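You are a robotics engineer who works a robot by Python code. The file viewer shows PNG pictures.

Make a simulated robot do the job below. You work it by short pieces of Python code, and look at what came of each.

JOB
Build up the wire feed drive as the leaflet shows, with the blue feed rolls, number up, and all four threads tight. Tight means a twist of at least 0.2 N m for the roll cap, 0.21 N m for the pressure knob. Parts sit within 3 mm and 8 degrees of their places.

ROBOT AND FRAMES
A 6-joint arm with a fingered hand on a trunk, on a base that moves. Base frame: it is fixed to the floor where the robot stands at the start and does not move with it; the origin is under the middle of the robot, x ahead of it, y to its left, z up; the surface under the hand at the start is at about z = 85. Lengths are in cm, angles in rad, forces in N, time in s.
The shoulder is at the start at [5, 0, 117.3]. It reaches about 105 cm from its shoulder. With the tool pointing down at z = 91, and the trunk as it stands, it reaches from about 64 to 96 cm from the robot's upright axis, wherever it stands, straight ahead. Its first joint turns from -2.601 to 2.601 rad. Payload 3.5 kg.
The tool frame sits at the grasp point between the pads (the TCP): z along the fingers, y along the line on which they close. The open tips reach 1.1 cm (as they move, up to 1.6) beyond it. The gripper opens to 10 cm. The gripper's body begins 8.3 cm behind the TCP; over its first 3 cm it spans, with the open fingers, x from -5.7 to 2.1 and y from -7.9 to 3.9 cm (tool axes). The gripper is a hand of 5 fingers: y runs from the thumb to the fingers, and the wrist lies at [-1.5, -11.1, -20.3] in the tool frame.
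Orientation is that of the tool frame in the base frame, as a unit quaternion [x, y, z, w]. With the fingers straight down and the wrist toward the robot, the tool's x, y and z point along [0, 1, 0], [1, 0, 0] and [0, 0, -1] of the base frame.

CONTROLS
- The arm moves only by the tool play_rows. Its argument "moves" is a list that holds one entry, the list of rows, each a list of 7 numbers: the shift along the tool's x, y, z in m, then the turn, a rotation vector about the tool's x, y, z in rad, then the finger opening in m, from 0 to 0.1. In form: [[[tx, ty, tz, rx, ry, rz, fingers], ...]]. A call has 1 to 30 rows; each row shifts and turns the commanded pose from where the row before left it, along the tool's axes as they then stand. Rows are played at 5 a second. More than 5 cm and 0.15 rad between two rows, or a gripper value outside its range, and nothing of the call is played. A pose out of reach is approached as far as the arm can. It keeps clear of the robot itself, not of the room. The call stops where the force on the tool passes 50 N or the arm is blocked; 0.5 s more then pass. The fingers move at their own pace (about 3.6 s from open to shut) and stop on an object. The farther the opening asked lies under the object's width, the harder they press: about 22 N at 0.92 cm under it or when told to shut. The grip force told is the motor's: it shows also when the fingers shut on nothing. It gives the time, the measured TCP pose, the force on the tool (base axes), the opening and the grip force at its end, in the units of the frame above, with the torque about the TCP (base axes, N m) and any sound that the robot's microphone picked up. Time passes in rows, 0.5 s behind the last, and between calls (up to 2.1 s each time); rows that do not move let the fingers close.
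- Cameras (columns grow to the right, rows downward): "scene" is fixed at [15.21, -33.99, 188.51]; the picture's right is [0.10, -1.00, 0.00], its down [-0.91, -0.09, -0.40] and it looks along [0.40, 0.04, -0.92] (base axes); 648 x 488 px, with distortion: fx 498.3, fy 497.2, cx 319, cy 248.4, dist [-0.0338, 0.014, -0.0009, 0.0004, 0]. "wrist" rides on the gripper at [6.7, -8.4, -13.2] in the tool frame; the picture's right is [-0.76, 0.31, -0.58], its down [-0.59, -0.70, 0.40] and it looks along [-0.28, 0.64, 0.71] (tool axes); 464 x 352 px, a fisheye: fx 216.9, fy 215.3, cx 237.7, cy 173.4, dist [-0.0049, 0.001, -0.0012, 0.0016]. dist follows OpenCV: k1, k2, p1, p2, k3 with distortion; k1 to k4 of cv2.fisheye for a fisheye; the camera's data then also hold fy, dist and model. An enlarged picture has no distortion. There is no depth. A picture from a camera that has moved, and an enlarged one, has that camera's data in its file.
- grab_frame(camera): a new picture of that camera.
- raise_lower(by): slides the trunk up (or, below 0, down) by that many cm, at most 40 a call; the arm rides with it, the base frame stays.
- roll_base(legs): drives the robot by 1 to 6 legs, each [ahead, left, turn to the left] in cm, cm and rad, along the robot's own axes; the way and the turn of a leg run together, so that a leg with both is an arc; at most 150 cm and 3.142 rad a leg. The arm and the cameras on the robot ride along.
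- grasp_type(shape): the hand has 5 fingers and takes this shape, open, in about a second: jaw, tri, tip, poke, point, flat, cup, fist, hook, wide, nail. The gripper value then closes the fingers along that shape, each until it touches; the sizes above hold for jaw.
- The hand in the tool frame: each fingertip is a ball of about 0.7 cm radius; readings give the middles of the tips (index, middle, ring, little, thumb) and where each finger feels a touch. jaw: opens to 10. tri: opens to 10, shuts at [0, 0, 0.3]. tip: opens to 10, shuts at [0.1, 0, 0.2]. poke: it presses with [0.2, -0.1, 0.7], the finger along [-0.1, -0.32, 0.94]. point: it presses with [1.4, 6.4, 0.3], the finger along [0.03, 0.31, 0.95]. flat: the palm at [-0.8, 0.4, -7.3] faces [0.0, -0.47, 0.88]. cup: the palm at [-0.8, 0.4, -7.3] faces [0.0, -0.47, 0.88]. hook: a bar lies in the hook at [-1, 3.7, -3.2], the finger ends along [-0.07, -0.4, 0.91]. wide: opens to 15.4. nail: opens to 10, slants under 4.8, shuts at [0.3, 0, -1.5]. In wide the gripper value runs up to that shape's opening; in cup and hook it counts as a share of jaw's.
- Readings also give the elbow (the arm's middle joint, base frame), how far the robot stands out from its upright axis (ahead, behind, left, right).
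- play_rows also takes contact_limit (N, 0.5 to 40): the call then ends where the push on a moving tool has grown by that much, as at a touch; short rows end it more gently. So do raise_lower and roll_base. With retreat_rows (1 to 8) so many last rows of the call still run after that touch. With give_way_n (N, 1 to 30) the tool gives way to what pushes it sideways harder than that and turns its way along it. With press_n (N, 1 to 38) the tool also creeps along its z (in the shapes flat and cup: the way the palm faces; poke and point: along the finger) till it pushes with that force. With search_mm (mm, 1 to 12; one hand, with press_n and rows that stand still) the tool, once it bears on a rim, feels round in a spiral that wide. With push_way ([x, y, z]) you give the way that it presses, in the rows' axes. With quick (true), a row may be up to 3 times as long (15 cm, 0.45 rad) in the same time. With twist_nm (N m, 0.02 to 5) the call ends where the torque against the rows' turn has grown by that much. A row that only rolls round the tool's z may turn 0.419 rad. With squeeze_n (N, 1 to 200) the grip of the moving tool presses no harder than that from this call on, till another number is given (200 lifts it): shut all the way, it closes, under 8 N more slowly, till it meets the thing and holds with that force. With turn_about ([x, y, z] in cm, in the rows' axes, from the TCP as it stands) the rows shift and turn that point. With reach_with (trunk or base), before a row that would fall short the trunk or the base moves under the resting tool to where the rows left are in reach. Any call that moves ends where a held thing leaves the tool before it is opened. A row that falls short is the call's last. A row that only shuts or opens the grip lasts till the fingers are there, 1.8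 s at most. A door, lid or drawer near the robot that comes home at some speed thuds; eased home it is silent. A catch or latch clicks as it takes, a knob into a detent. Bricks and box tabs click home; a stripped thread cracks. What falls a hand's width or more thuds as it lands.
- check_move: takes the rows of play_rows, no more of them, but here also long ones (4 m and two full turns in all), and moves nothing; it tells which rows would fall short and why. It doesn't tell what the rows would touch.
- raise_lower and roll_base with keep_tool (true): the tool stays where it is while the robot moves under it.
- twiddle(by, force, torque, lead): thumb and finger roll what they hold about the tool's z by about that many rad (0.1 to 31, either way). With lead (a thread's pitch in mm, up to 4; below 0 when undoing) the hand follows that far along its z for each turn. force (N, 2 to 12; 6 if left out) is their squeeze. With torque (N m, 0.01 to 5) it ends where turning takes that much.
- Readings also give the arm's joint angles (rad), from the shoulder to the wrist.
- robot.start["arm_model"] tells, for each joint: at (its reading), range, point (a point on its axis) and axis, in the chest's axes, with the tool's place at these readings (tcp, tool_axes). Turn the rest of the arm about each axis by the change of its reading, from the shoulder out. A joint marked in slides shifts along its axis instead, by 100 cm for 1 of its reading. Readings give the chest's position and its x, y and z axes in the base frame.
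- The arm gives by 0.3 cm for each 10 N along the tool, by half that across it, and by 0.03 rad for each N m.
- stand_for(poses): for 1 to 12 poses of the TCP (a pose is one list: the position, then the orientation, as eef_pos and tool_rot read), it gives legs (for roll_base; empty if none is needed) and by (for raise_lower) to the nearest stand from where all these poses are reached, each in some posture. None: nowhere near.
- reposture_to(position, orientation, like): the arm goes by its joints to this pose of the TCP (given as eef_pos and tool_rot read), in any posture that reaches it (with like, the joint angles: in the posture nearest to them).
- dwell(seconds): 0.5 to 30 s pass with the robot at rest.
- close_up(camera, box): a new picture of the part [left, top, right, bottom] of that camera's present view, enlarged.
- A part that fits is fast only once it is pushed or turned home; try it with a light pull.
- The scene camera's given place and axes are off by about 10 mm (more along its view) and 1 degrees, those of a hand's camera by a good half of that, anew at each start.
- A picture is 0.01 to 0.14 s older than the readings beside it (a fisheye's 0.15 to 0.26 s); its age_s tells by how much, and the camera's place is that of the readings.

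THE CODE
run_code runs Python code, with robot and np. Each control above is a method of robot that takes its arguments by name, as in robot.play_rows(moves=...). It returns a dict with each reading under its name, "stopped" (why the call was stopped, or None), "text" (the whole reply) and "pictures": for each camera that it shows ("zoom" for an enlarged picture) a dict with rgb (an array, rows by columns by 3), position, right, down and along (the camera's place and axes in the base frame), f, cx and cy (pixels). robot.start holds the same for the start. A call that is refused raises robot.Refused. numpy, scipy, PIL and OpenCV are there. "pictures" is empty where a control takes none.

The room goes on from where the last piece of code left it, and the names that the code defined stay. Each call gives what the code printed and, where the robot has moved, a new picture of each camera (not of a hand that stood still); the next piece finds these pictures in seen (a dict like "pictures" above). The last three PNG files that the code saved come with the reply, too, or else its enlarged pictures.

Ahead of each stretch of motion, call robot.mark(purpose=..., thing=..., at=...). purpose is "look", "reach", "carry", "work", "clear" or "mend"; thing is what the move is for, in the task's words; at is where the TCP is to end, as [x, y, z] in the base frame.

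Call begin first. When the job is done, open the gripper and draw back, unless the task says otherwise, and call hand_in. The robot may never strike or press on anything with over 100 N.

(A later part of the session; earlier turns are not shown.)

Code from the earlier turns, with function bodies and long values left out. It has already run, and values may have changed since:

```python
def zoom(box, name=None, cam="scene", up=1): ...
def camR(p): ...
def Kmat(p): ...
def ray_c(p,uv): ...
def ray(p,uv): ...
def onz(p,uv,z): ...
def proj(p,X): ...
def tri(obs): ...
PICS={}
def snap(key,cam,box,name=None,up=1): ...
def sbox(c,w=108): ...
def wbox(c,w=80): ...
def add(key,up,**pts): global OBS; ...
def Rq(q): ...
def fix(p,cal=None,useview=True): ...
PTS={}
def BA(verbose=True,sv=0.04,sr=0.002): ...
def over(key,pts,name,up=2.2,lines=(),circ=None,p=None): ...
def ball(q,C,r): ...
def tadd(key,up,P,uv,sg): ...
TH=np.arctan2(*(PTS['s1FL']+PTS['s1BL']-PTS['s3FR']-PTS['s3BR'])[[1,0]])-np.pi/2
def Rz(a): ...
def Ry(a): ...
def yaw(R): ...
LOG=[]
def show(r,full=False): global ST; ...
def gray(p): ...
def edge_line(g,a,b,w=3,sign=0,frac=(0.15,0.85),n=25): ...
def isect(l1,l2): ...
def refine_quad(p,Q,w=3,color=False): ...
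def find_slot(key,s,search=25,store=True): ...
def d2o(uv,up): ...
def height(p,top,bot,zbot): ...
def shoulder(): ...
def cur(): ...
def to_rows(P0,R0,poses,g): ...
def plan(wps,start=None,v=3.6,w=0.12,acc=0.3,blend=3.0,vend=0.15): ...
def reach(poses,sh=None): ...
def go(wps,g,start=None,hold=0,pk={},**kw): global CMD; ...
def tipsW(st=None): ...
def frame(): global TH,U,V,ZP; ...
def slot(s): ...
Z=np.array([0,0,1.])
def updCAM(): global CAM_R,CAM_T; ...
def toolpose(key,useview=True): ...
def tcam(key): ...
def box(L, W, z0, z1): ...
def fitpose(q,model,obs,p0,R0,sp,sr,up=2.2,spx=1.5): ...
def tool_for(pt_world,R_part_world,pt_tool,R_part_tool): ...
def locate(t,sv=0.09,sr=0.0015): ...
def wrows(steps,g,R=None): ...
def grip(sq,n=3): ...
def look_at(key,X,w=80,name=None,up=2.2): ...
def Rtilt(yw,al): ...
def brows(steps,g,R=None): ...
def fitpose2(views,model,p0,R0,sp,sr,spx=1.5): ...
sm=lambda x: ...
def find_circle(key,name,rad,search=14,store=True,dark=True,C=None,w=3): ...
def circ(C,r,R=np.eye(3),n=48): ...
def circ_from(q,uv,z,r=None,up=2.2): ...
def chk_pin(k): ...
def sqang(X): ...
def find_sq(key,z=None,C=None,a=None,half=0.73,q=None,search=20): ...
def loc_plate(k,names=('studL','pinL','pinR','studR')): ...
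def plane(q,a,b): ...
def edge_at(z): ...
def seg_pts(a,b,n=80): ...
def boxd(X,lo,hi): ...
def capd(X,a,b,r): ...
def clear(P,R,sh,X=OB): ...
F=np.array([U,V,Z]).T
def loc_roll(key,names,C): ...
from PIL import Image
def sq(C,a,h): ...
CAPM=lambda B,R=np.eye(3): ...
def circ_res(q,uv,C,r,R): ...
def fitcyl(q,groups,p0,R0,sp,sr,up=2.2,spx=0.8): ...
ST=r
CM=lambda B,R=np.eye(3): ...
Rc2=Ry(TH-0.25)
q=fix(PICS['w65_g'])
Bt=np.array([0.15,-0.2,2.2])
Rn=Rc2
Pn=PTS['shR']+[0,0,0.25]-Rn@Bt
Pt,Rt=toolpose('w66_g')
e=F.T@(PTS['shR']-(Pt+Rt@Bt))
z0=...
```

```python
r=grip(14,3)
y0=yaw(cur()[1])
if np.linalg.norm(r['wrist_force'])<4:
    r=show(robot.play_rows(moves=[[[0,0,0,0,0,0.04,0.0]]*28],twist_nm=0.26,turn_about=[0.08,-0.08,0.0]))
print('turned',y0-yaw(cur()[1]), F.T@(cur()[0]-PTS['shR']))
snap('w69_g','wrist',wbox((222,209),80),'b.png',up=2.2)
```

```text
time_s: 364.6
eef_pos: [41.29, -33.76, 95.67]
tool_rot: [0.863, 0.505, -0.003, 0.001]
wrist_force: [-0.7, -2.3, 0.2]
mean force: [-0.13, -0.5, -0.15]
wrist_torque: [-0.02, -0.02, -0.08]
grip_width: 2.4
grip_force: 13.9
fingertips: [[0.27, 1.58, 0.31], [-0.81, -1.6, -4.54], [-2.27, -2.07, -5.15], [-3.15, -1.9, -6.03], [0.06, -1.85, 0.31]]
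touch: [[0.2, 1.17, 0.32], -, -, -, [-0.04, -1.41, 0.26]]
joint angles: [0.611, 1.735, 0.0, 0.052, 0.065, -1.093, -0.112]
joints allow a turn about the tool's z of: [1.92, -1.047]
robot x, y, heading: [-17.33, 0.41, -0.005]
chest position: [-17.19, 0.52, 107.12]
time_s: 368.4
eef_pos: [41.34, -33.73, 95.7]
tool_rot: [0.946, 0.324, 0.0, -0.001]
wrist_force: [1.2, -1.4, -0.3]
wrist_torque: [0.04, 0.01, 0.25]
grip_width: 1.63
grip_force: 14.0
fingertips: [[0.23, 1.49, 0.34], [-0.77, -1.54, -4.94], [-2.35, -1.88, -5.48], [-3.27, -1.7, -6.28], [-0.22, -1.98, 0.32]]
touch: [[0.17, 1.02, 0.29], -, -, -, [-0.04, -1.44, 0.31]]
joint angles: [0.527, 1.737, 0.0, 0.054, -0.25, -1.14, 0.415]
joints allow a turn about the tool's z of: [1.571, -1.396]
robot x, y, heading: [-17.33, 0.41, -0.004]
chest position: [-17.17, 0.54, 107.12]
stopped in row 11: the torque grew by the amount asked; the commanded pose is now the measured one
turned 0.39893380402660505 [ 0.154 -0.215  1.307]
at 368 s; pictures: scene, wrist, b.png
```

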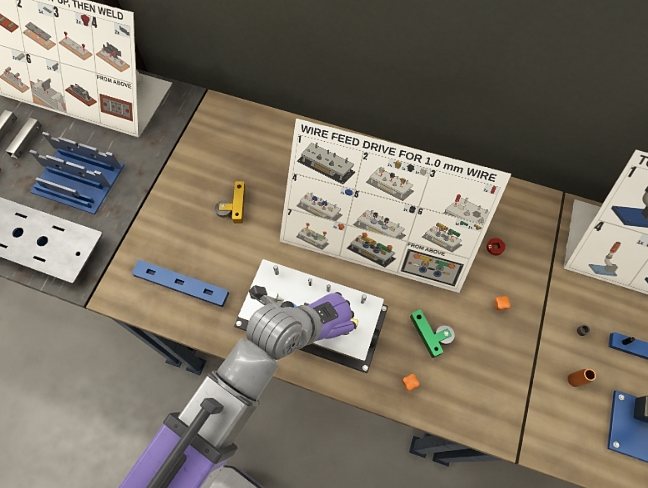

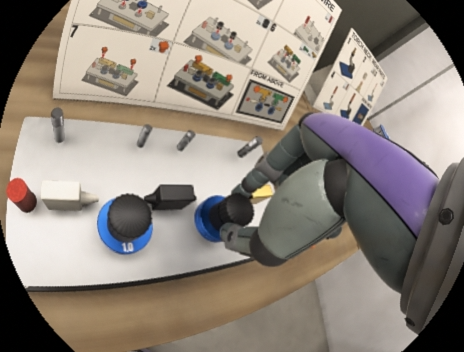

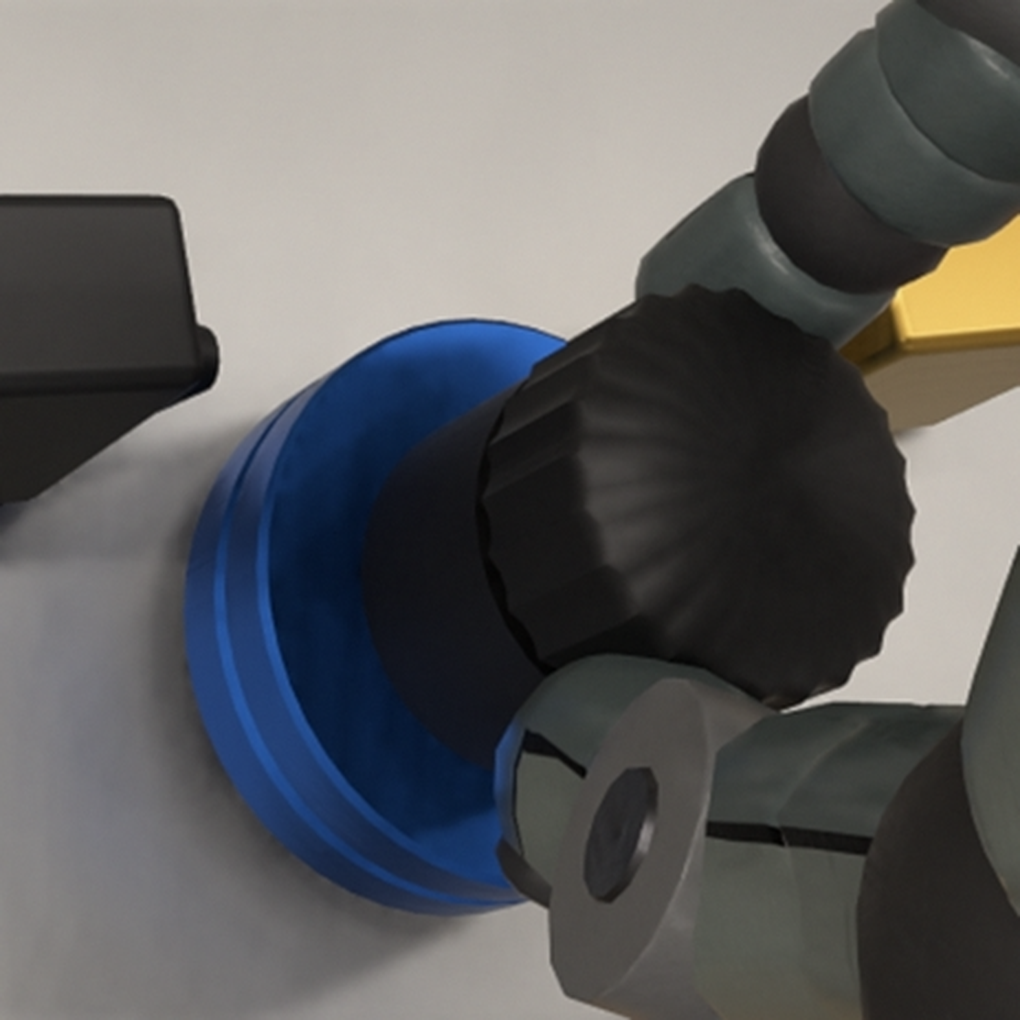

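```python
r=robot.dwell(seconds=0.5); ST=r; print(r['wrist_torque'],r['wrist_force'],r['time_s'])
snap('s70_y','scene',sbox((232,202),70),'a.png',up=1.6)
snap('w70_top','wrist',wbox((268,98),70),'b.png',up=2.2)
p=PICS['w37_yel']; Image.fromarray(p['rgb']).resize((1020,1020),Image.LANCZOS).save('c.png')
```

```text
[-0.01, 0.02, 0.23] [0.8, -1.4, 0.5] 368.9
at 369 s; pictures: scene, wrist, a.png, b.png, c.png
```

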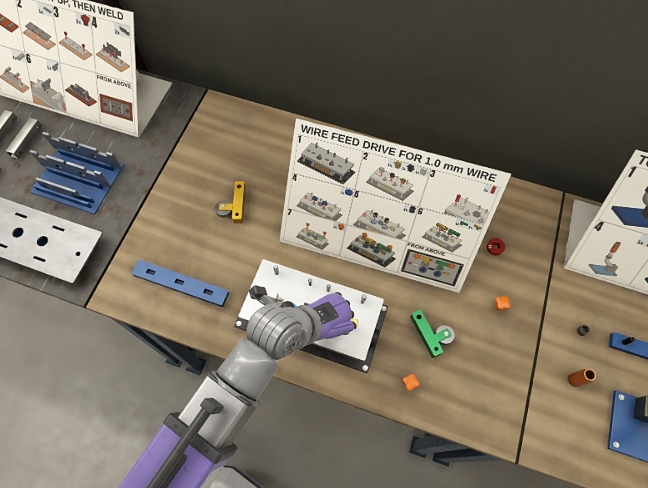

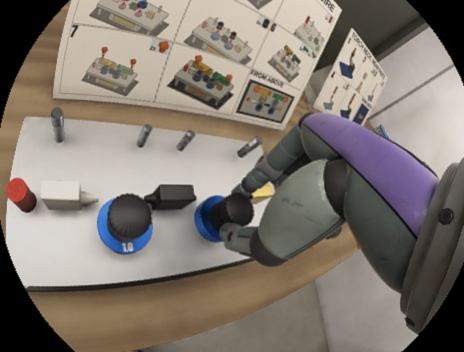

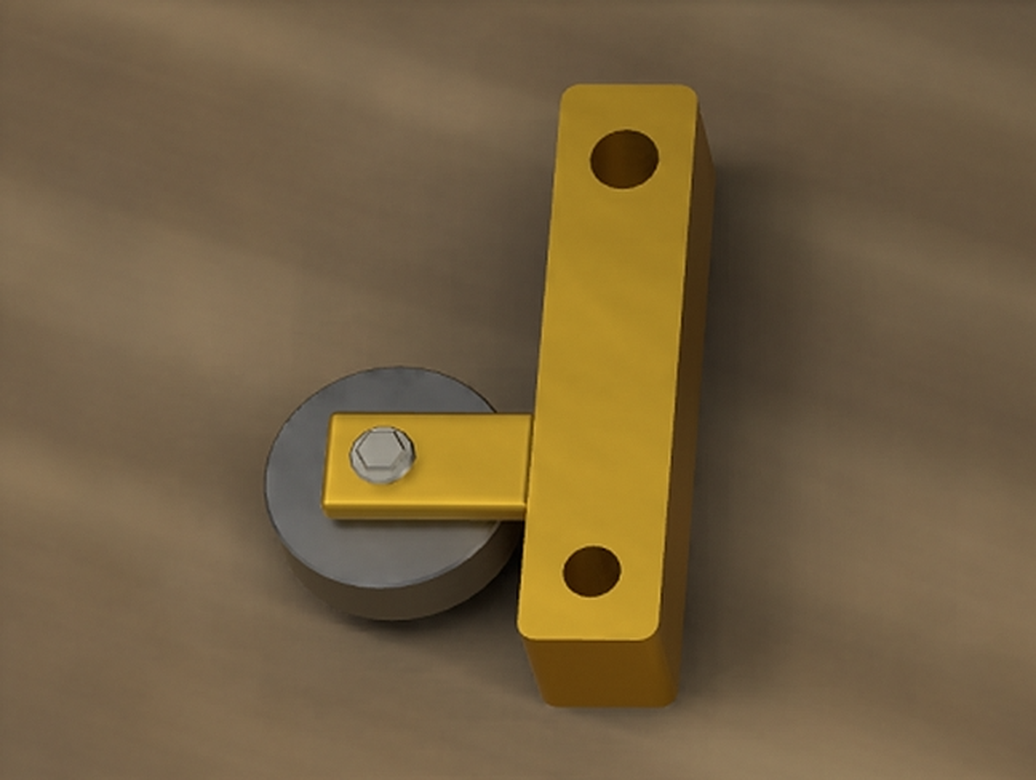

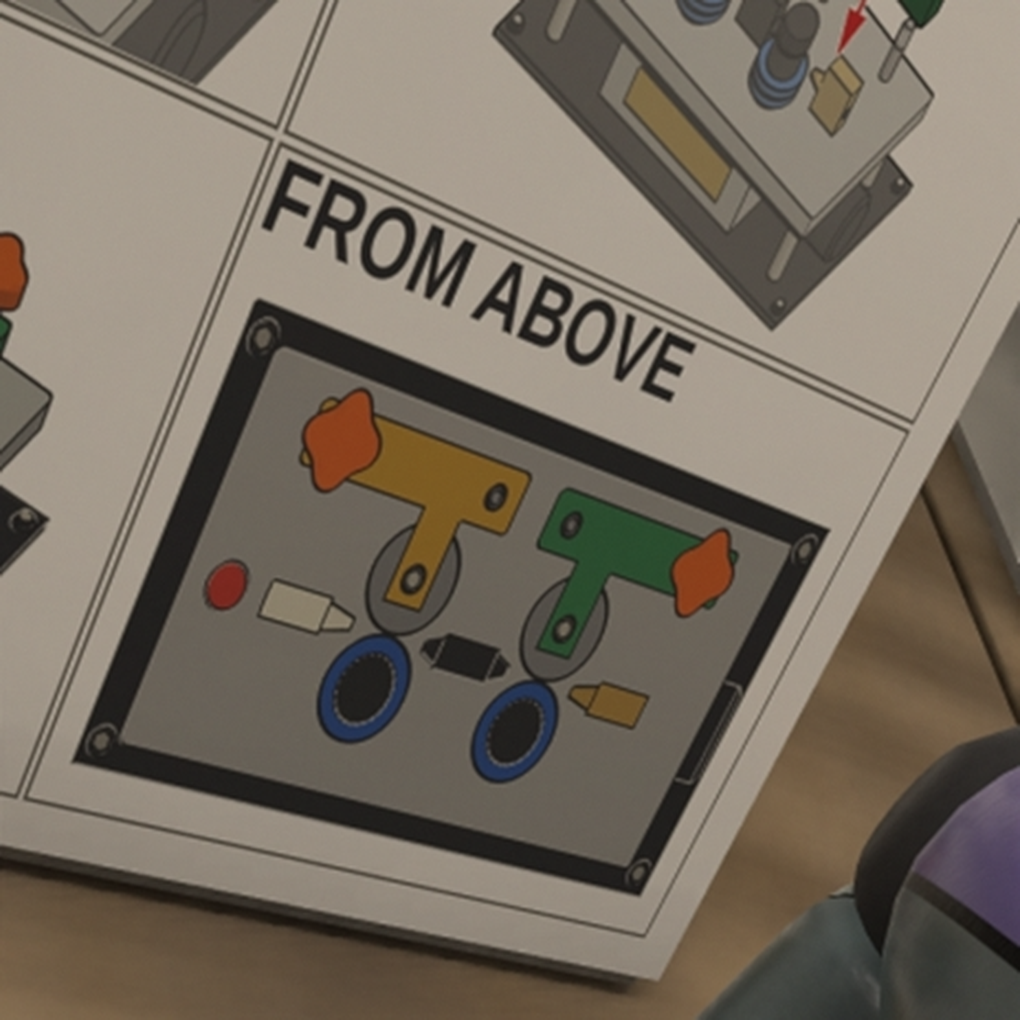

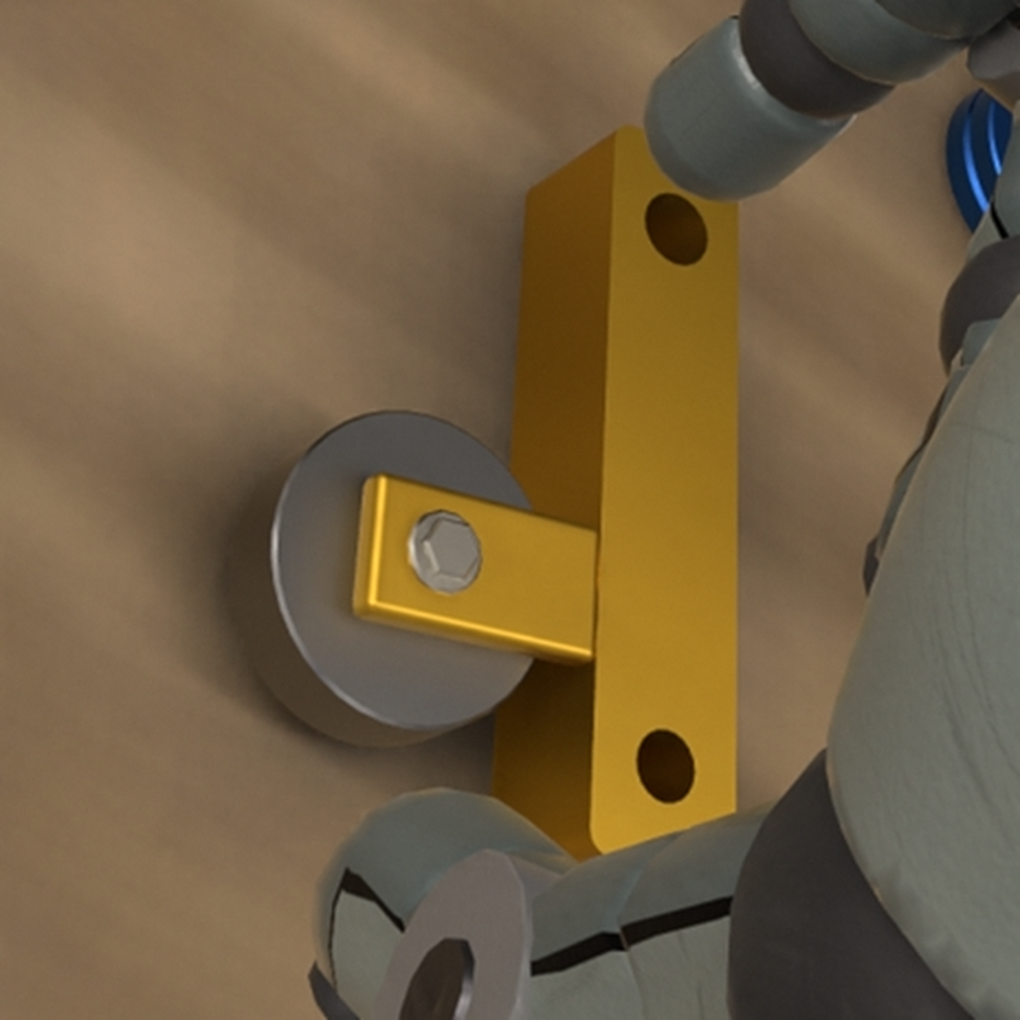

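```python
r=show(robot.play_rows(moves=[[[0,0,0,0,0,0.03,0.0]]*2+[[0,0,0,0,0,0.015,0.0]]],turn_about=[0.08,-0.15,0.0]))
for L in LOG:
    if L.get('shape') in('tri','jaw'):
        print(L['time_s'],L['shape'],L['eef_pos'],L['grip_width'],L['grip_force'],L['wrist_force'],[L['fingertips'][i] for i in(0,1,4)],L.get('touch'),L['stopped'])
```

```text
time_s: 370.0
eef_pos: [41.36, -33.75, 95.55]
tool_rot: [0.957, 0.291, -0.001, -0.001]
wrist_force: [1.6, -4.1, 0.2]
wrist_torque: [0.01, -0.01, 0.29]
grip_width: 1.64
grip_force: 14.0
fingertips: [[0.23, 1.49, 0.34], [-0.82, -1.55, -4.89], [-2.35, -1.88, -5.48], [-3.27, -1.7, -6.28], [-0.3, -1.9, 0.29]]
touch: [[0.15, 1.2, 0.31], -, -, -, [-0.18, -1.39, 0.34]]
joint angles: [0.511, 1.735, 0.0, 0.056, -0.3, -1.162, 0.508]
joints allow a turn about the tool's z of: [1.571, -1.396]
robot x, y, heading: [-17.33, 0.4, -0.005]
chest position: [-17.16, 0.51, 107.12]
4.6 jaw [22.52, -54.35, 97.97] 9.98 0.1 [-0.8, -0.6, -0.3] [[0.63, 5.46, 0.05], [-1.06, 5.73, 0.47], [0.0, -5.83, 0.26]] None None
5.5 tri [22.51, -54.35, 97.97] 9.98 0.1 [0.0, -0.8, 0.2] [[0.83, 5.54, -0.01], [-0.93, 5.66, 0.4], [0.0, -5.83, 0.26]] None None
10.8 tri [48.91, -1.45, 92.97] 3.97 0.1 [-0.4, 0.0, -0.7] [[0.85, 2.72, 0.4], [-0.89, 2.75, 0.41], [0.0, -2.86, 0.3]] None None
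12.6 tri [50.0, -0.88, 88.63] 2.86 0.1 [-0.3, -0.5, -0.6] [[0.93, 2.15, 0.38], [-0.96, 2.18, 0.3], [-0.02, -2.26, 0.3]] None None
14.9 tri [49.93, -0.78, 88.69] 1.14 16.6 [1.0, 0.1, 0.7] [[0.9, 1.16, 0.28], [-1.01, 1.23, 0.41], [0.1, -1.09, 0.14]] [[0.98, 0.8, 0.16], [-0.9, 0.72, 0.35], None, None, [0.03, -0.52, 0.24]] None
16.5 tri [48.81, -8.2, 96.71] 0.35 0.2 [0.5, -0.5, 1.2] [[0.89, 1.1, 0.3], [-0.91, 0.61, 0.44], [0.03, -0.76, 0.35]] None stopped in row 6: the held thing left the tool; the commanded pose is now the measured one
at 370 s; pictures: scene, wrist
```

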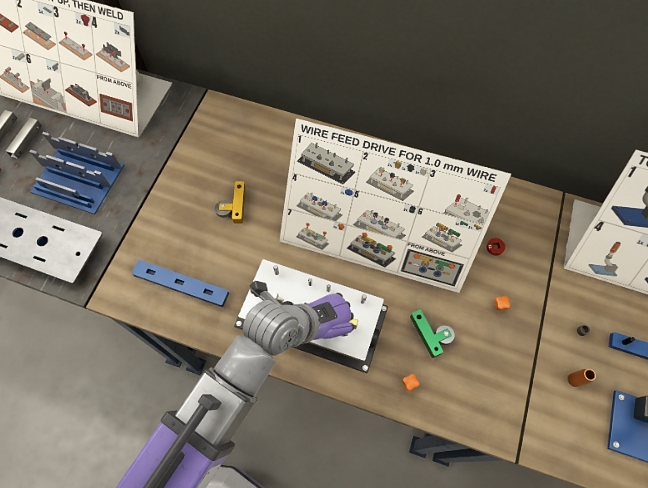

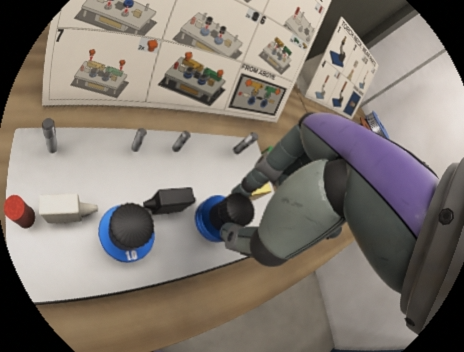

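```python
qs=fix(PICS['s70_y']); qw=fix(PICS['w37_yel'])
big=onz(qs,d2o([(624,159)],1.6),87.4); sm=onz(qs,d2o([(592,571)],1.6),87.4)
print(F.T@big,F.T@sm,np.linalg.norm(big-sm))
for a,b_ in (((624,159),(676,229)),((592,571),(665,766)),((382,450),(451,548))):
    X,res=tri([(qs,d2o([a],1.6)),(qw,d2o([b_],2.2))]); print('tri',F.T@X,res)
ex=(big-sm)/np.linalg.norm(big-sm); AY=np.array([ex,np.cross(Z,ex),Z]).T  # part frame: x to big hole, y to roller side, z up; origin top of small hole
loc=lambda X:(AY.T@(X-sm)).round(2)
print('bolt',loc(X))
for p in [(556,160),(524,560),(695,160),(663,560),(630,84),(590,640)]: print(p,loc(onz(qs,d2o([p],1.6),87.4)))
for p in [(329,413),(531,414),(324,508),(526,510)]: print('tab',p,loc(onz(qs,d2o([p],1.6),87.35)))
c=circ_from(qs,[(265,480),(300,405),(400,366),(470,388),(290,549),(380,588),(470,557)],86.8,up=1.6); print('roller',loc(c))
YS=sm.copy()
yy=np.arctan2(ex[1],ex[0])-np.pi/2; RYp=Ry(yy); print(np.degrees(yy-TH))
GY=sm+AY@np.array([4.7,0,-0.55])
for dsh in ([5,3,0],[6,0,0],[4,5,0]):
    sh=shoulder()+F@dsh
    print(dsh,reach([(GY,RYp),(GY+[0,0,10],RYp)],sh),reach([(F@[55.93,-11.05,93.4],Ry(TH)),(F@[55.93,-11.05,98],Ry(TH))],sh))
print(clear(GY,RYp,sh))
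```

```text
[74.91  9.02 87.4 ] [67.847  6.555 87.4  ] 7.481650541343414
tri [74.931  9.038 87.341] [0.008 0.008]
tri [67.876  6.578 87.333] [0. 0.]
tri [68.649 10.466 87.561] [0.002 0.002]
bolt [2.05 3.43 0.16]
(556, 160) [7.46 1.09 0.  ]
(524, 560) [0.19 1.08 0.  ]
(695, 160) [ 7.47 -1.14  0.  ]
(663, 560) [ 0.2 -1.1  0. ]
(630, 84) [ 8.89 -0.    0.  ]
(590, 640) [-1.22 -0.05  0.  ]
tab (329, 413) [ 2.82  4.36 -0.05]
tab (531, 414) [ 2.83  1.17 -0.05]
tab (324, 508) [ 1.12  4.3  -0.05]
tab (526, 510) [ 1.1   1.12 -0.05]
free radius 1.987 res [-0.009  0.012  0.011 -0.017 -0.012  0.012  0.003]
roller [ 1.99  3.42 -0.6 ]
-70.75729401829697
[5, 3, 0] n=2 wrist dist 76.1..76.8 (48..81) bend 1.51..1.62 n=2 wrist dist 53.7..54.4 (48..81) bend 1.07..1.15
[6, 0, 0] n=2 wrist dist 75.9..76.6 (48..81) bend 1.54..1.64 n=2 wrist dist 52.1..52.8 (48..81) bend 1.06..1.15
[4, 5, 0] n=2 wrist dist 76.7..77.3 (48..81) bend 1.49..1.60 n=2 wrist dist 55.1..55.9 (48..81) bend 1.07..1.15
{'L': np.float64(76.68016702091761), 'boom': np.float64(22.40237417420896), 'fore': np.float64(20.23824829843047), 'wrist': np.float64(18.938248298430473), 'flange': np.float64(11.45435978641023), 'hand': np.float64(5.656144320684074), 'cam': np.float64(19.93456138742103), 'camz': np.float64(15.082123607977792)}
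at 370 s; pictures: none, as the robot has not moved
```

```python
P,R=cur()
robot.mark(purpose='clear',thing='second roll cap',at=[float(x) for x in P+[0,0,4.5]])
r=show(robot.play_rows(moves=[[[0,0,0,0,0,0,0.042]]+brows([[0,0,0.4],[0,0,1.0],[0,0,1.4],[0,0,1.2],[0,0,0.5]],4.2)],squeeze_n=9))
assert not r['stopped']
robot.mark(purpose='reach',thing='yellow arm',at=[float(x) for x in GY])
r=show(robot.grasp_type(shape='tri'))
d=Rz(ST['robot x, y, heading'][2]).T@F@np.array([4,5,0.])
r=show(robot.roll_base(legs=[[float(d[0]),float(d[1]),0.0]]))
P,R=cur()
wps=[(F@[62,4.5,99.5],Ry((yaw(R)+yy)/2)),(GY+[0,0,9],RYp),(GY+[0,0,3.0],RYp)]
pk=dict(blend=[7,4],v=3.2,acc=0.2,vend=0.1)
ps=plan(wps,**pk); mc={k:round(min(float(clear(p,r_,shoulder())[k]) for p,r_ in ps),1) for k in('boom','wrist','flange','hand','cam')}; print(mc,reach(ps))
if min(mc.values())>3:
    r=go(wps,3.6,hold=2,pk=pk)
    look_at('w71_y',GY,130,'b.png')
```

```text
time_s: 373.2
eef_pos: [41.37, -33.57, 100.01]
tool_rot: [0.958, 0.287, 0.0, -0.002]
wrist_force: [0.8, -0.4, 0.7]
wrist_torque: [0.06, -0.01, -0.02]
grip_width: 4.1
grip_force: 0.2
fingertips: [[-0.01, 2.85, 0.44], [-0.9, -1.18, -3.31], [-2.32, -1.62, -4.1], [-3.25, -1.54, -4.89], [-0.02, -3.0, 0.27]]
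joint angles: [0.506, 1.817, 0.0, 0.066, -0.298, -1.244, 0.496]
joints allow a turn about the tool's z of: [1.396, -1.396]
robot x, y, heading: [-17.33, 0.41, -0.005]
chest position: [-17.19, 0.56, 107.12]
time_s: 374.1
eef_pos: [41.37, -33.58, 99.99]
tool_rot: [0.958, 0.287, 0.0, -0.002]
wrist_force: [-0.7, 0.4, -0.5]
wrist_torque: [0.01, 0.03, 0.02]
grip_width: 9.67
grip_force: 0.0
fingertips: [[0.79, 5.41, 0.08], [-0.88, 5.25, 0.35], [-2.32, -1.62, -4.1], [-3.25, -1.54, -4.89], [0.03, -5.67, 0.3]]
joint angles: [0.506, 1.815, 0.0, 0.066, -0.298, -1.244, 0.496]
robot x, y, heading: [-17.33, 0.41, -0.005]
chest position: [-17.19, 0.56, 107.12]
time_s: 375.4
eef_pos: [46.41, -29.86, 100.08]
tool_rot: [0.958, 0.286, 0.0, -0.002]
wrist_force: [0.0, 0.5, -0.6]
wrist_torque: [0.03, -0.03, 0.0]
grip_width: 9.79
grip_force: 0.0
fingertips: [[0.92, 5.49, 0.01], [-0.87, 5.7, 0.5], [-2.32, -1.62, -4.1], [-3.25, -1.54, -4.89], [-0.02, -5.93, 0.28]]
joint angles: [0.506, 1.815, 0.0, 0.066, -0.3, -1.244, 0.496]
robot x, y, heading: [-12.27, 4.23, -0.007]
chest position: [-12.11, 4.48, 107.09]
{'boom': 23.2, 'wrist': 19.5, 'flange': 11.7, 'hand': 5.6, 'cam': 19.8} n=18 wrist dist 54.7..77.0 (48..81) bend 1.25..1.57
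n=20 wrist dist 54.7..77.0 (48..81) bend 1.25..1.57
time_s: 379.4
eef_pos: [71.94, -10.83, 89.7]
tool_rot: [0.999, 0.038, -0.001, 0.003]
wrist_force: [0.7, 0.3, 0.4]
mean force: [0.03, 0.17, -0.59]
wrist_torque: [0.01, -0.05, 0.01]
grip_width: 3.76
grip_force: 0.0
fingertips: [[0.94, 2.49, 0.41], [-0.89, 2.45, 0.41], [-2.29, -1.71, -4.06], [-3.31, -1.45, -4.86], [-0.01, -2.56, 0.33]]
joint angles: [0.052, 1.607, 0.0, 0.29, -0.646, -1.524, 1.443]
joints allow a turn about the tool's z of: [0.349, -2.618]
robot x, y, heading: [-12.28, 4.22, -0.007]
chest position: [-12.07, 4.52, 107.09]
err [ 0.005 -0.056 -0.15 ] [-0.006  0.002  0.001]
at 379 s; pictures: scene, wrist, b.png
```

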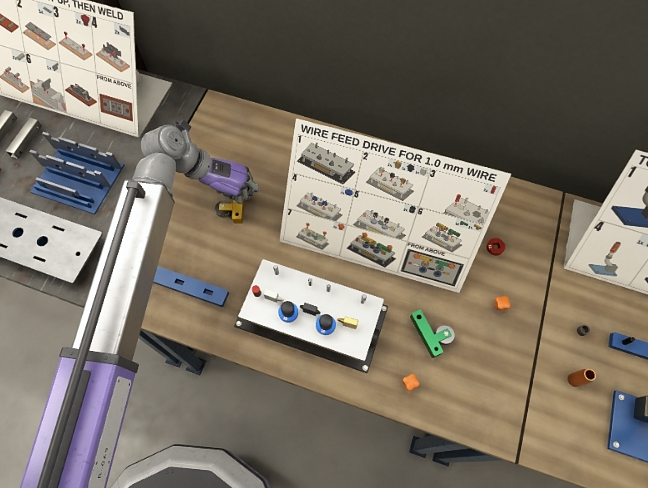

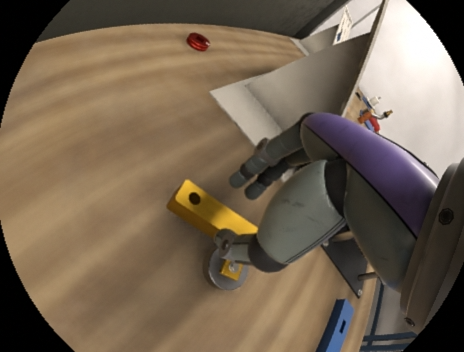

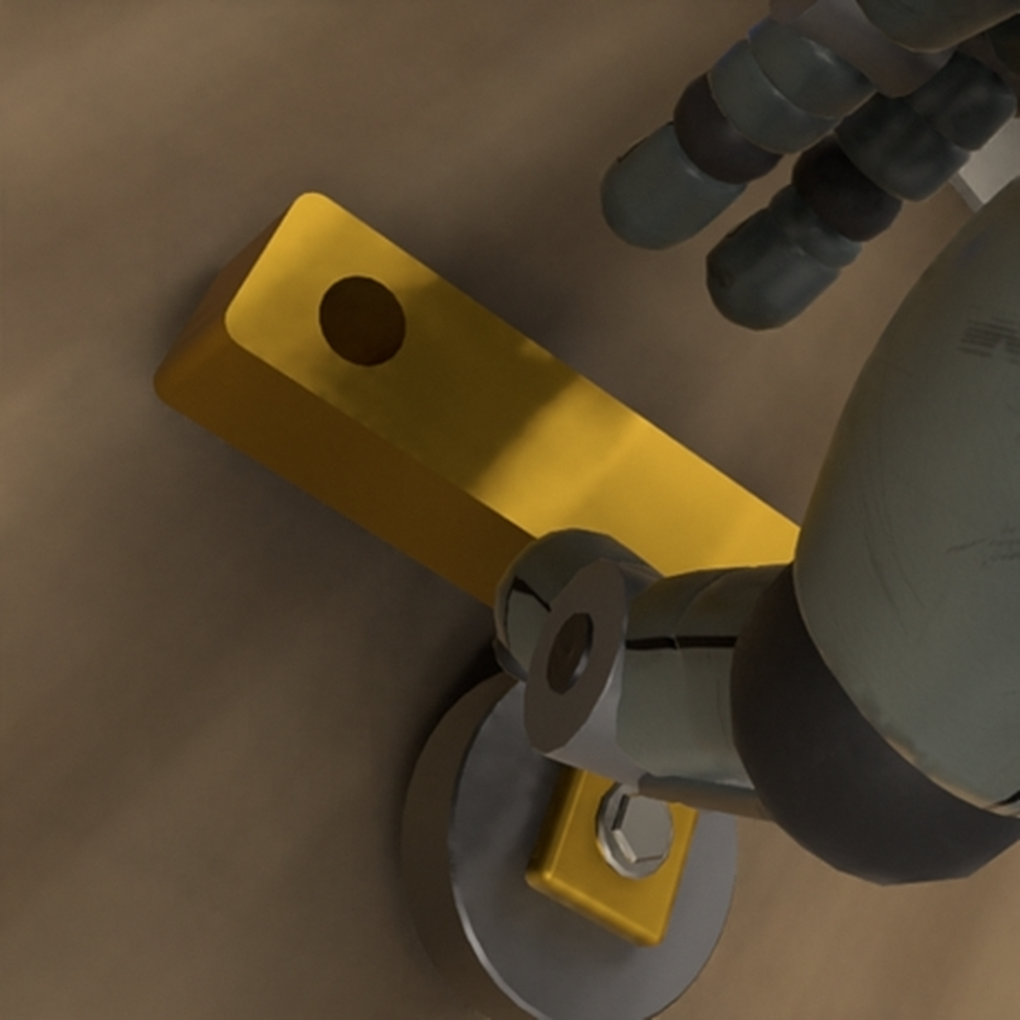

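```python
PTS['yBolt']=X.copy()
add('w71_y',2.2,yBig=(362,321),yBolt=(643,827)); locate(ST['time_s'])
Pt,Rt=toolpose('w71_y'); print(loc(Pt))
YS=PTS['ySm'].copy()
GY=YS+AY@np.array([4.65,0,-0.65])
r=go([(GY,RYp)],lambda n:np.r_[3.1,[3.1]*(n-1)],start=(Pt,Rt),hold=1,pk=dict(v=0.9,acc=0.3,vend=0.2))
print(loc(cur()[0]))
if ST.get('touch') is None and np.linalg.norm(ST['wrist_force'])<2.5:
    r=grip(9,3)
look_at('w72_y',GY,130,'b.png')
```

```text
view 379.4 [ 0.009 -0.071  0.    -0.    -0.    -0.   ] cost 0.8 2
[ 4.58 -0.16  2.19]
n=8 wrist dist 76.7..76.7 (48..81) bend 1.49..1.52
time_s: 381.1
eef_pos: [72.11, -10.61, 86.95]
tool_rot: [0.999, 0.038, 0.001, -0.002]
wrist_force: [-0.4, 0.3, -0.2]
wrist_torque: [0.01, 0.02, 0.01]
grip_width: 3.17
grip_force: 0.1
fingertips: [[0.96, 2.36, 0.41], [-0.95, 2.35, 0.38], [-2.35, -1.74, -4.06], [-3.29, -1.61, -4.9], [-0.01, -2.34, 0.25]]
joint angles: [0.051, 1.573, 0.0, 0.288, -0.637, -1.492, 1.47]
joints allow a turn about the tool's z of: [0.349, -2.618]
robot x, y, heading: [-12.28, 4.22, -0.007]
chest position: [-12.07, 4.52, 107.09]
err [0.213 0.152 0.241] [ 0.004 -0.002  0.001]
[ 4.89  0.15 -0.45]
time_s: 383.1
eef_pos: [72.13, -10.61, 86.95]
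tool_rot: [0.999, 0.038, 0.001, -0.002]
wrist_force: [1.4, -0.5, 0.0]
mean force: [0.15, -0.35, 0.09]
wrist_torque: [-0.02, -0.03, -0.01]
grip_width: 1.75
grip_force: 8.3
fingertips: [[0.88, 1.66, 0.38], [-0.88, 1.74, 0.35], [-2.27, -2.0, -5.11], [-3.1, -1.84, -6.08], [-0.05, -1.51, 0.29]]
touch: [[0.87, 1.17, 0.38], [-0.91, 1.25, 0.44], -, -, [-0.01, -1.05, 0.34]]
joint angles: [0.051, 1.573, 0.0, 0.288, -0.639, -1.492, 1.47]
joints allow a turn about the tool's z of: [0.349, -2.618]
robot x, y, heading: [-12.28, 4.22, -0.007]
chest position: [-12.06, 4.52, 107.09]
at 383 s; pictures: scene, wrist, b.png
```

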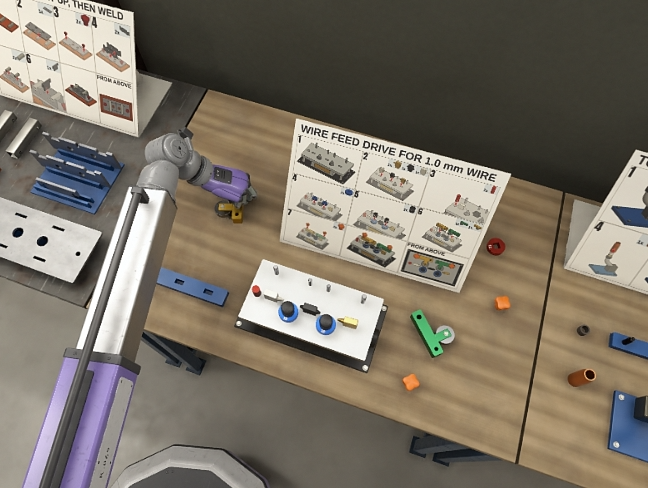

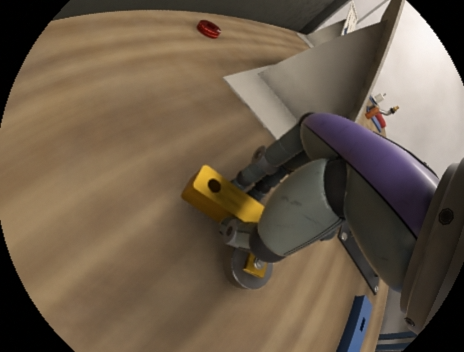

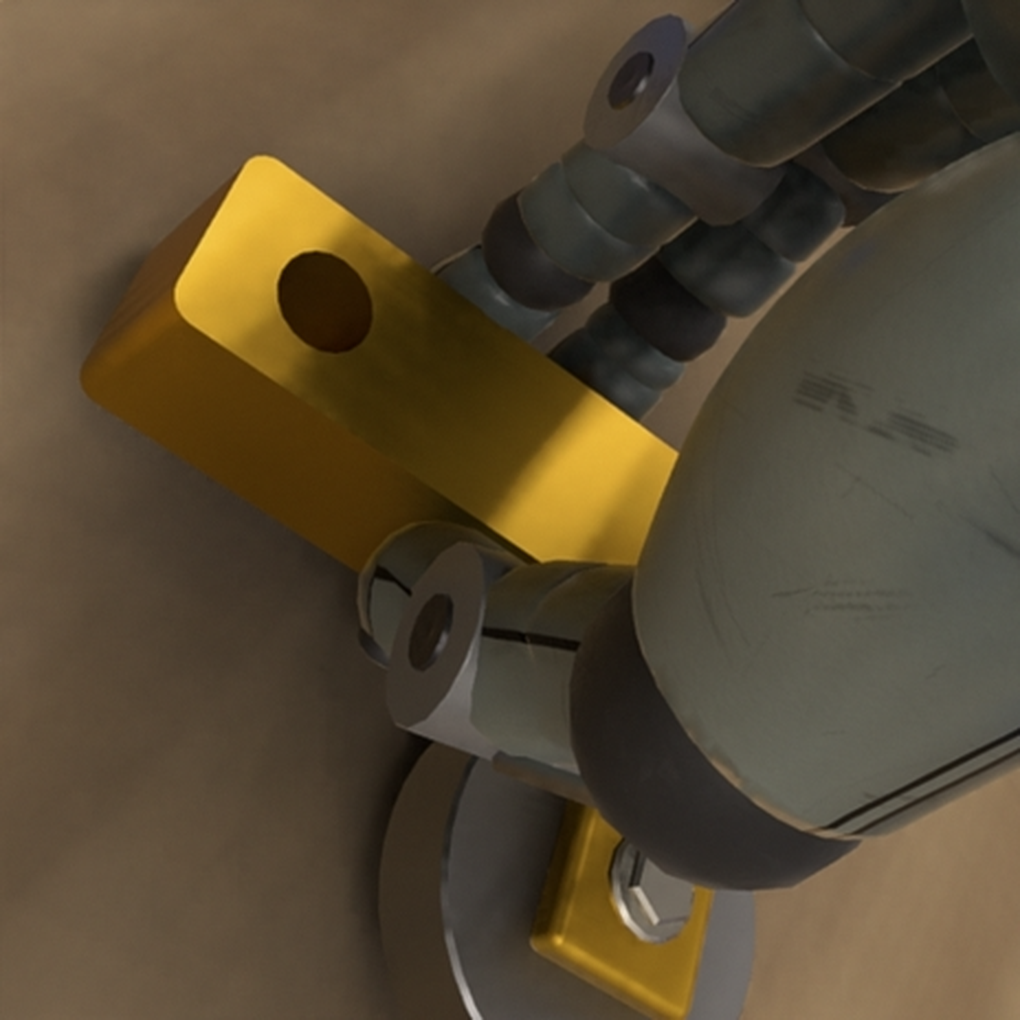

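```python
robot.mark(purpose='carry',thing='yellow arm',at=[float(x) for x in F@[55.93,-10.9,93.45]])
r=show(robot.play_rows(moves=[brows([[0,0,0.2],[0,0,0.5],[0,0,0.7],[0,0,0.6]],0.0)]))
b_=PICS['w72_y']
look_at('w73_y',GY+[0,0,2.0],130,'b.png')
snap('s73_y','scene',sbox((230,200),70),'a.png',up=1.6)
```

```text
time_s: 384.3
eef_pos: [71.99, -10.63, 88.82]
tool_rot: [0.999, 0.038, 0.001, -0.002]
wrist_force: [0.0, 0.3, -2.2]
wrist_torque: [-0.02, -0.06, -0.01]
grip_width: 1.71
grip_force: 9.0
fingertips: [[0.88, 1.66, 0.38], [-0.88, 1.74, 0.35], [-2.38, -1.88, -5.52], [-3.18, -1.67, -6.31], [-0.05, -1.55, 0.35]]
touch: [[0.93, 1.23, 0.29], [-0.88, 1.16, 0.48], -, -, [-0.01, -1.02, 0.26]]
joint angles: [0.052, 1.599, 0.0, 0.288, -0.637, -1.511, 1.454]
joints allow a turn about the tool's z of: [0.349, -2.618]
robot x, y, heading: [-12.28, 4.22, -0.007]
chest position: [-12.06, 4.52, 107.09]
at 384 s; pictures: scene, wrist, b.png, a.png
```

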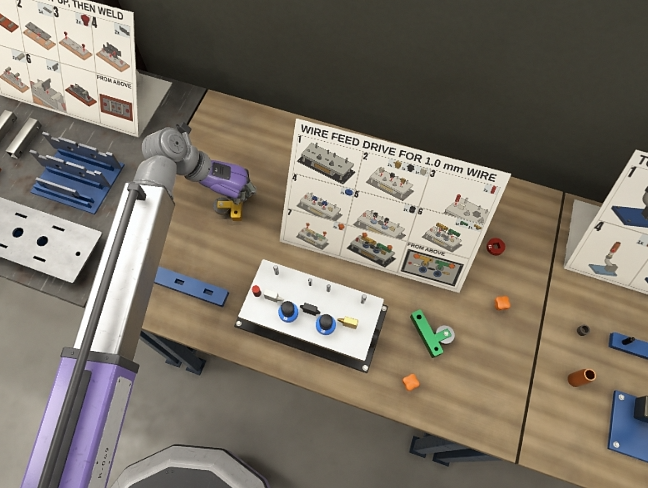

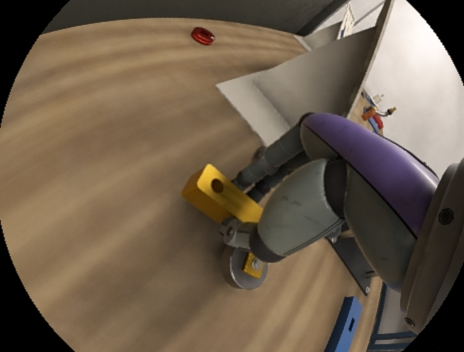

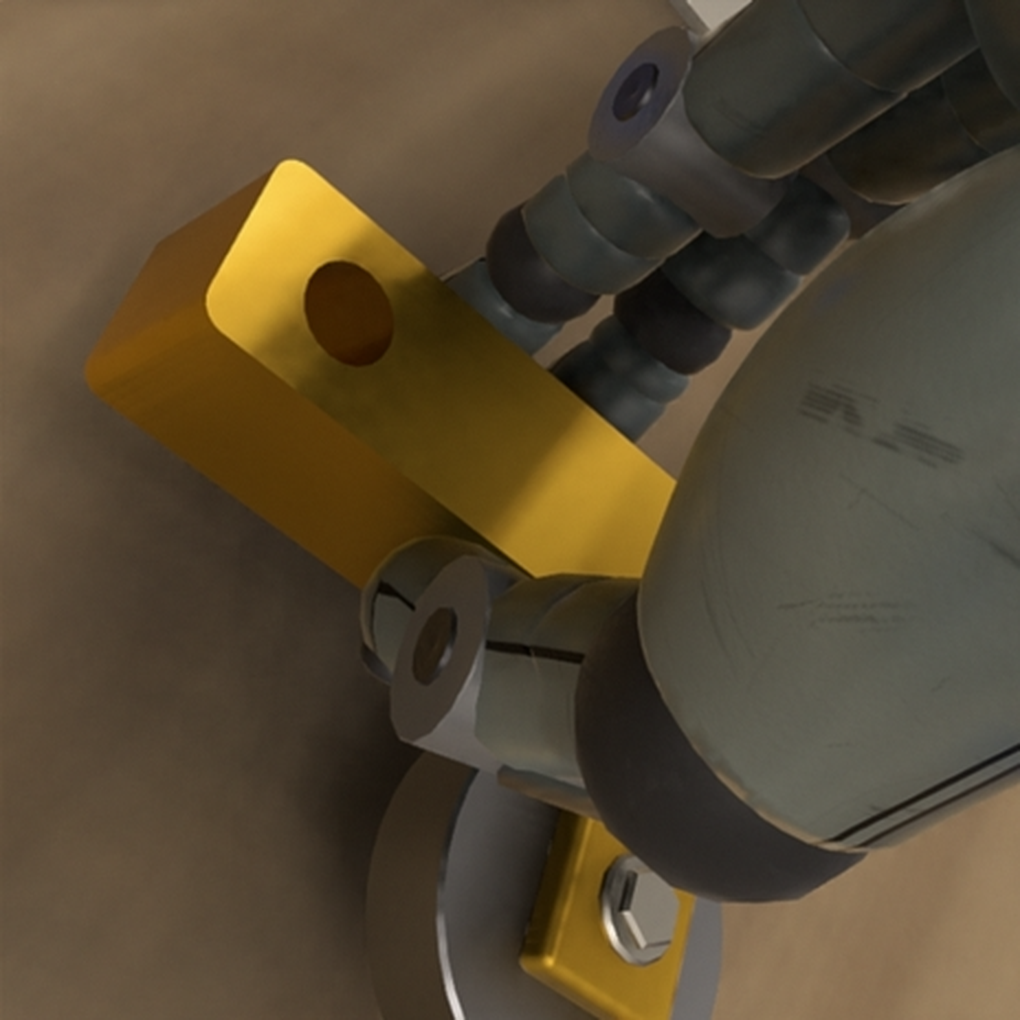

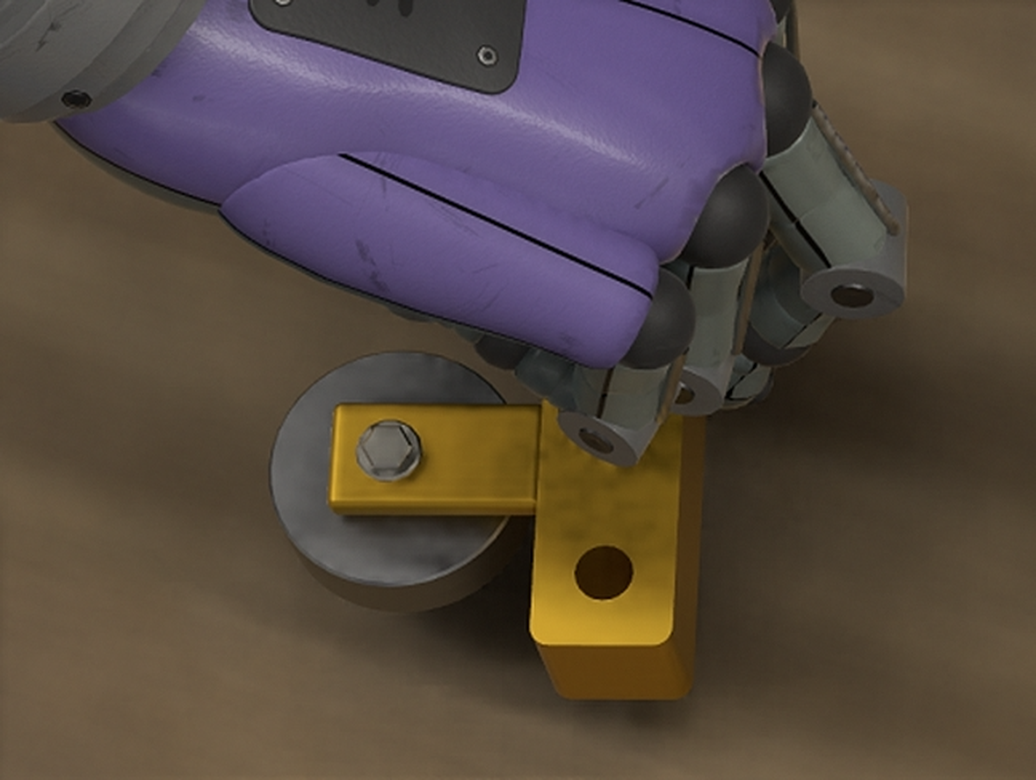

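```python
AM={'sm':np.array([0,0,0.]),'big':np.array([7.48,0,0]),'bolt':np.array([2.0,3.43,0.22])}
def armfit(kw,ks,ow,os_,P0,R0):
    v=[(fix(PICS[kw]),2.2,ow)]+([(fix(PICS[ks]),1.6,os_)] if ks else [])
    p,R=fitpose2(v,AM,P0,R0,1.0,0.3)
    Pt,Rt=toolpose(kw); print('grip pt in part',(R.T@(Pt+Rt@[0,0.08,0.33]-p)).round(2),'x axis z %.1f deg, y axis z %.1f deg'%(np.degrees(R[2,0]),np.degrees(R[2,1])),'lowest',(p+R@[-1.2,1.1,-2.4])[2].round(2))
    return p,R
p73,R73=armfit('w73_y','s73_y',dict(big=(349,313),bolt=(650,911)),dict(sm=(604,572),bolt=(388,446)),YS+[0,0,1.5],AY)
r=robot.dwell(seconds=1.0); ST=r; print(r['text'].split('grip_width')[0])
snap('s74_y','scene',sbox((230,200),70),'a.png',up=1.6)
```

```text
fit px [ 0.   0.1 -0.  -0.3 -0.  -0.  -0.3  0.1] d [-0.243  0.022 -0.063  0.01  -0.108  0.003]
grip pt in part [ 4.75 -0.1  -0.85] x axis z 6.2 deg, y axis z 0.1 deg lowest 86.28
time_s: 385.3
eef_pos: [71.99, -10.59, 88.82]
tool_rot: [0.999, 0.038, 0.001, -0.002]
wrist_force: [-0.7, 0.5, -3.2]
mean force: [-0.06, -0.17, -2.63]
wrist_torque: [-0.01, -0.06, -0.03]
at 385 s; pictures: scene, wrist, a.png
```

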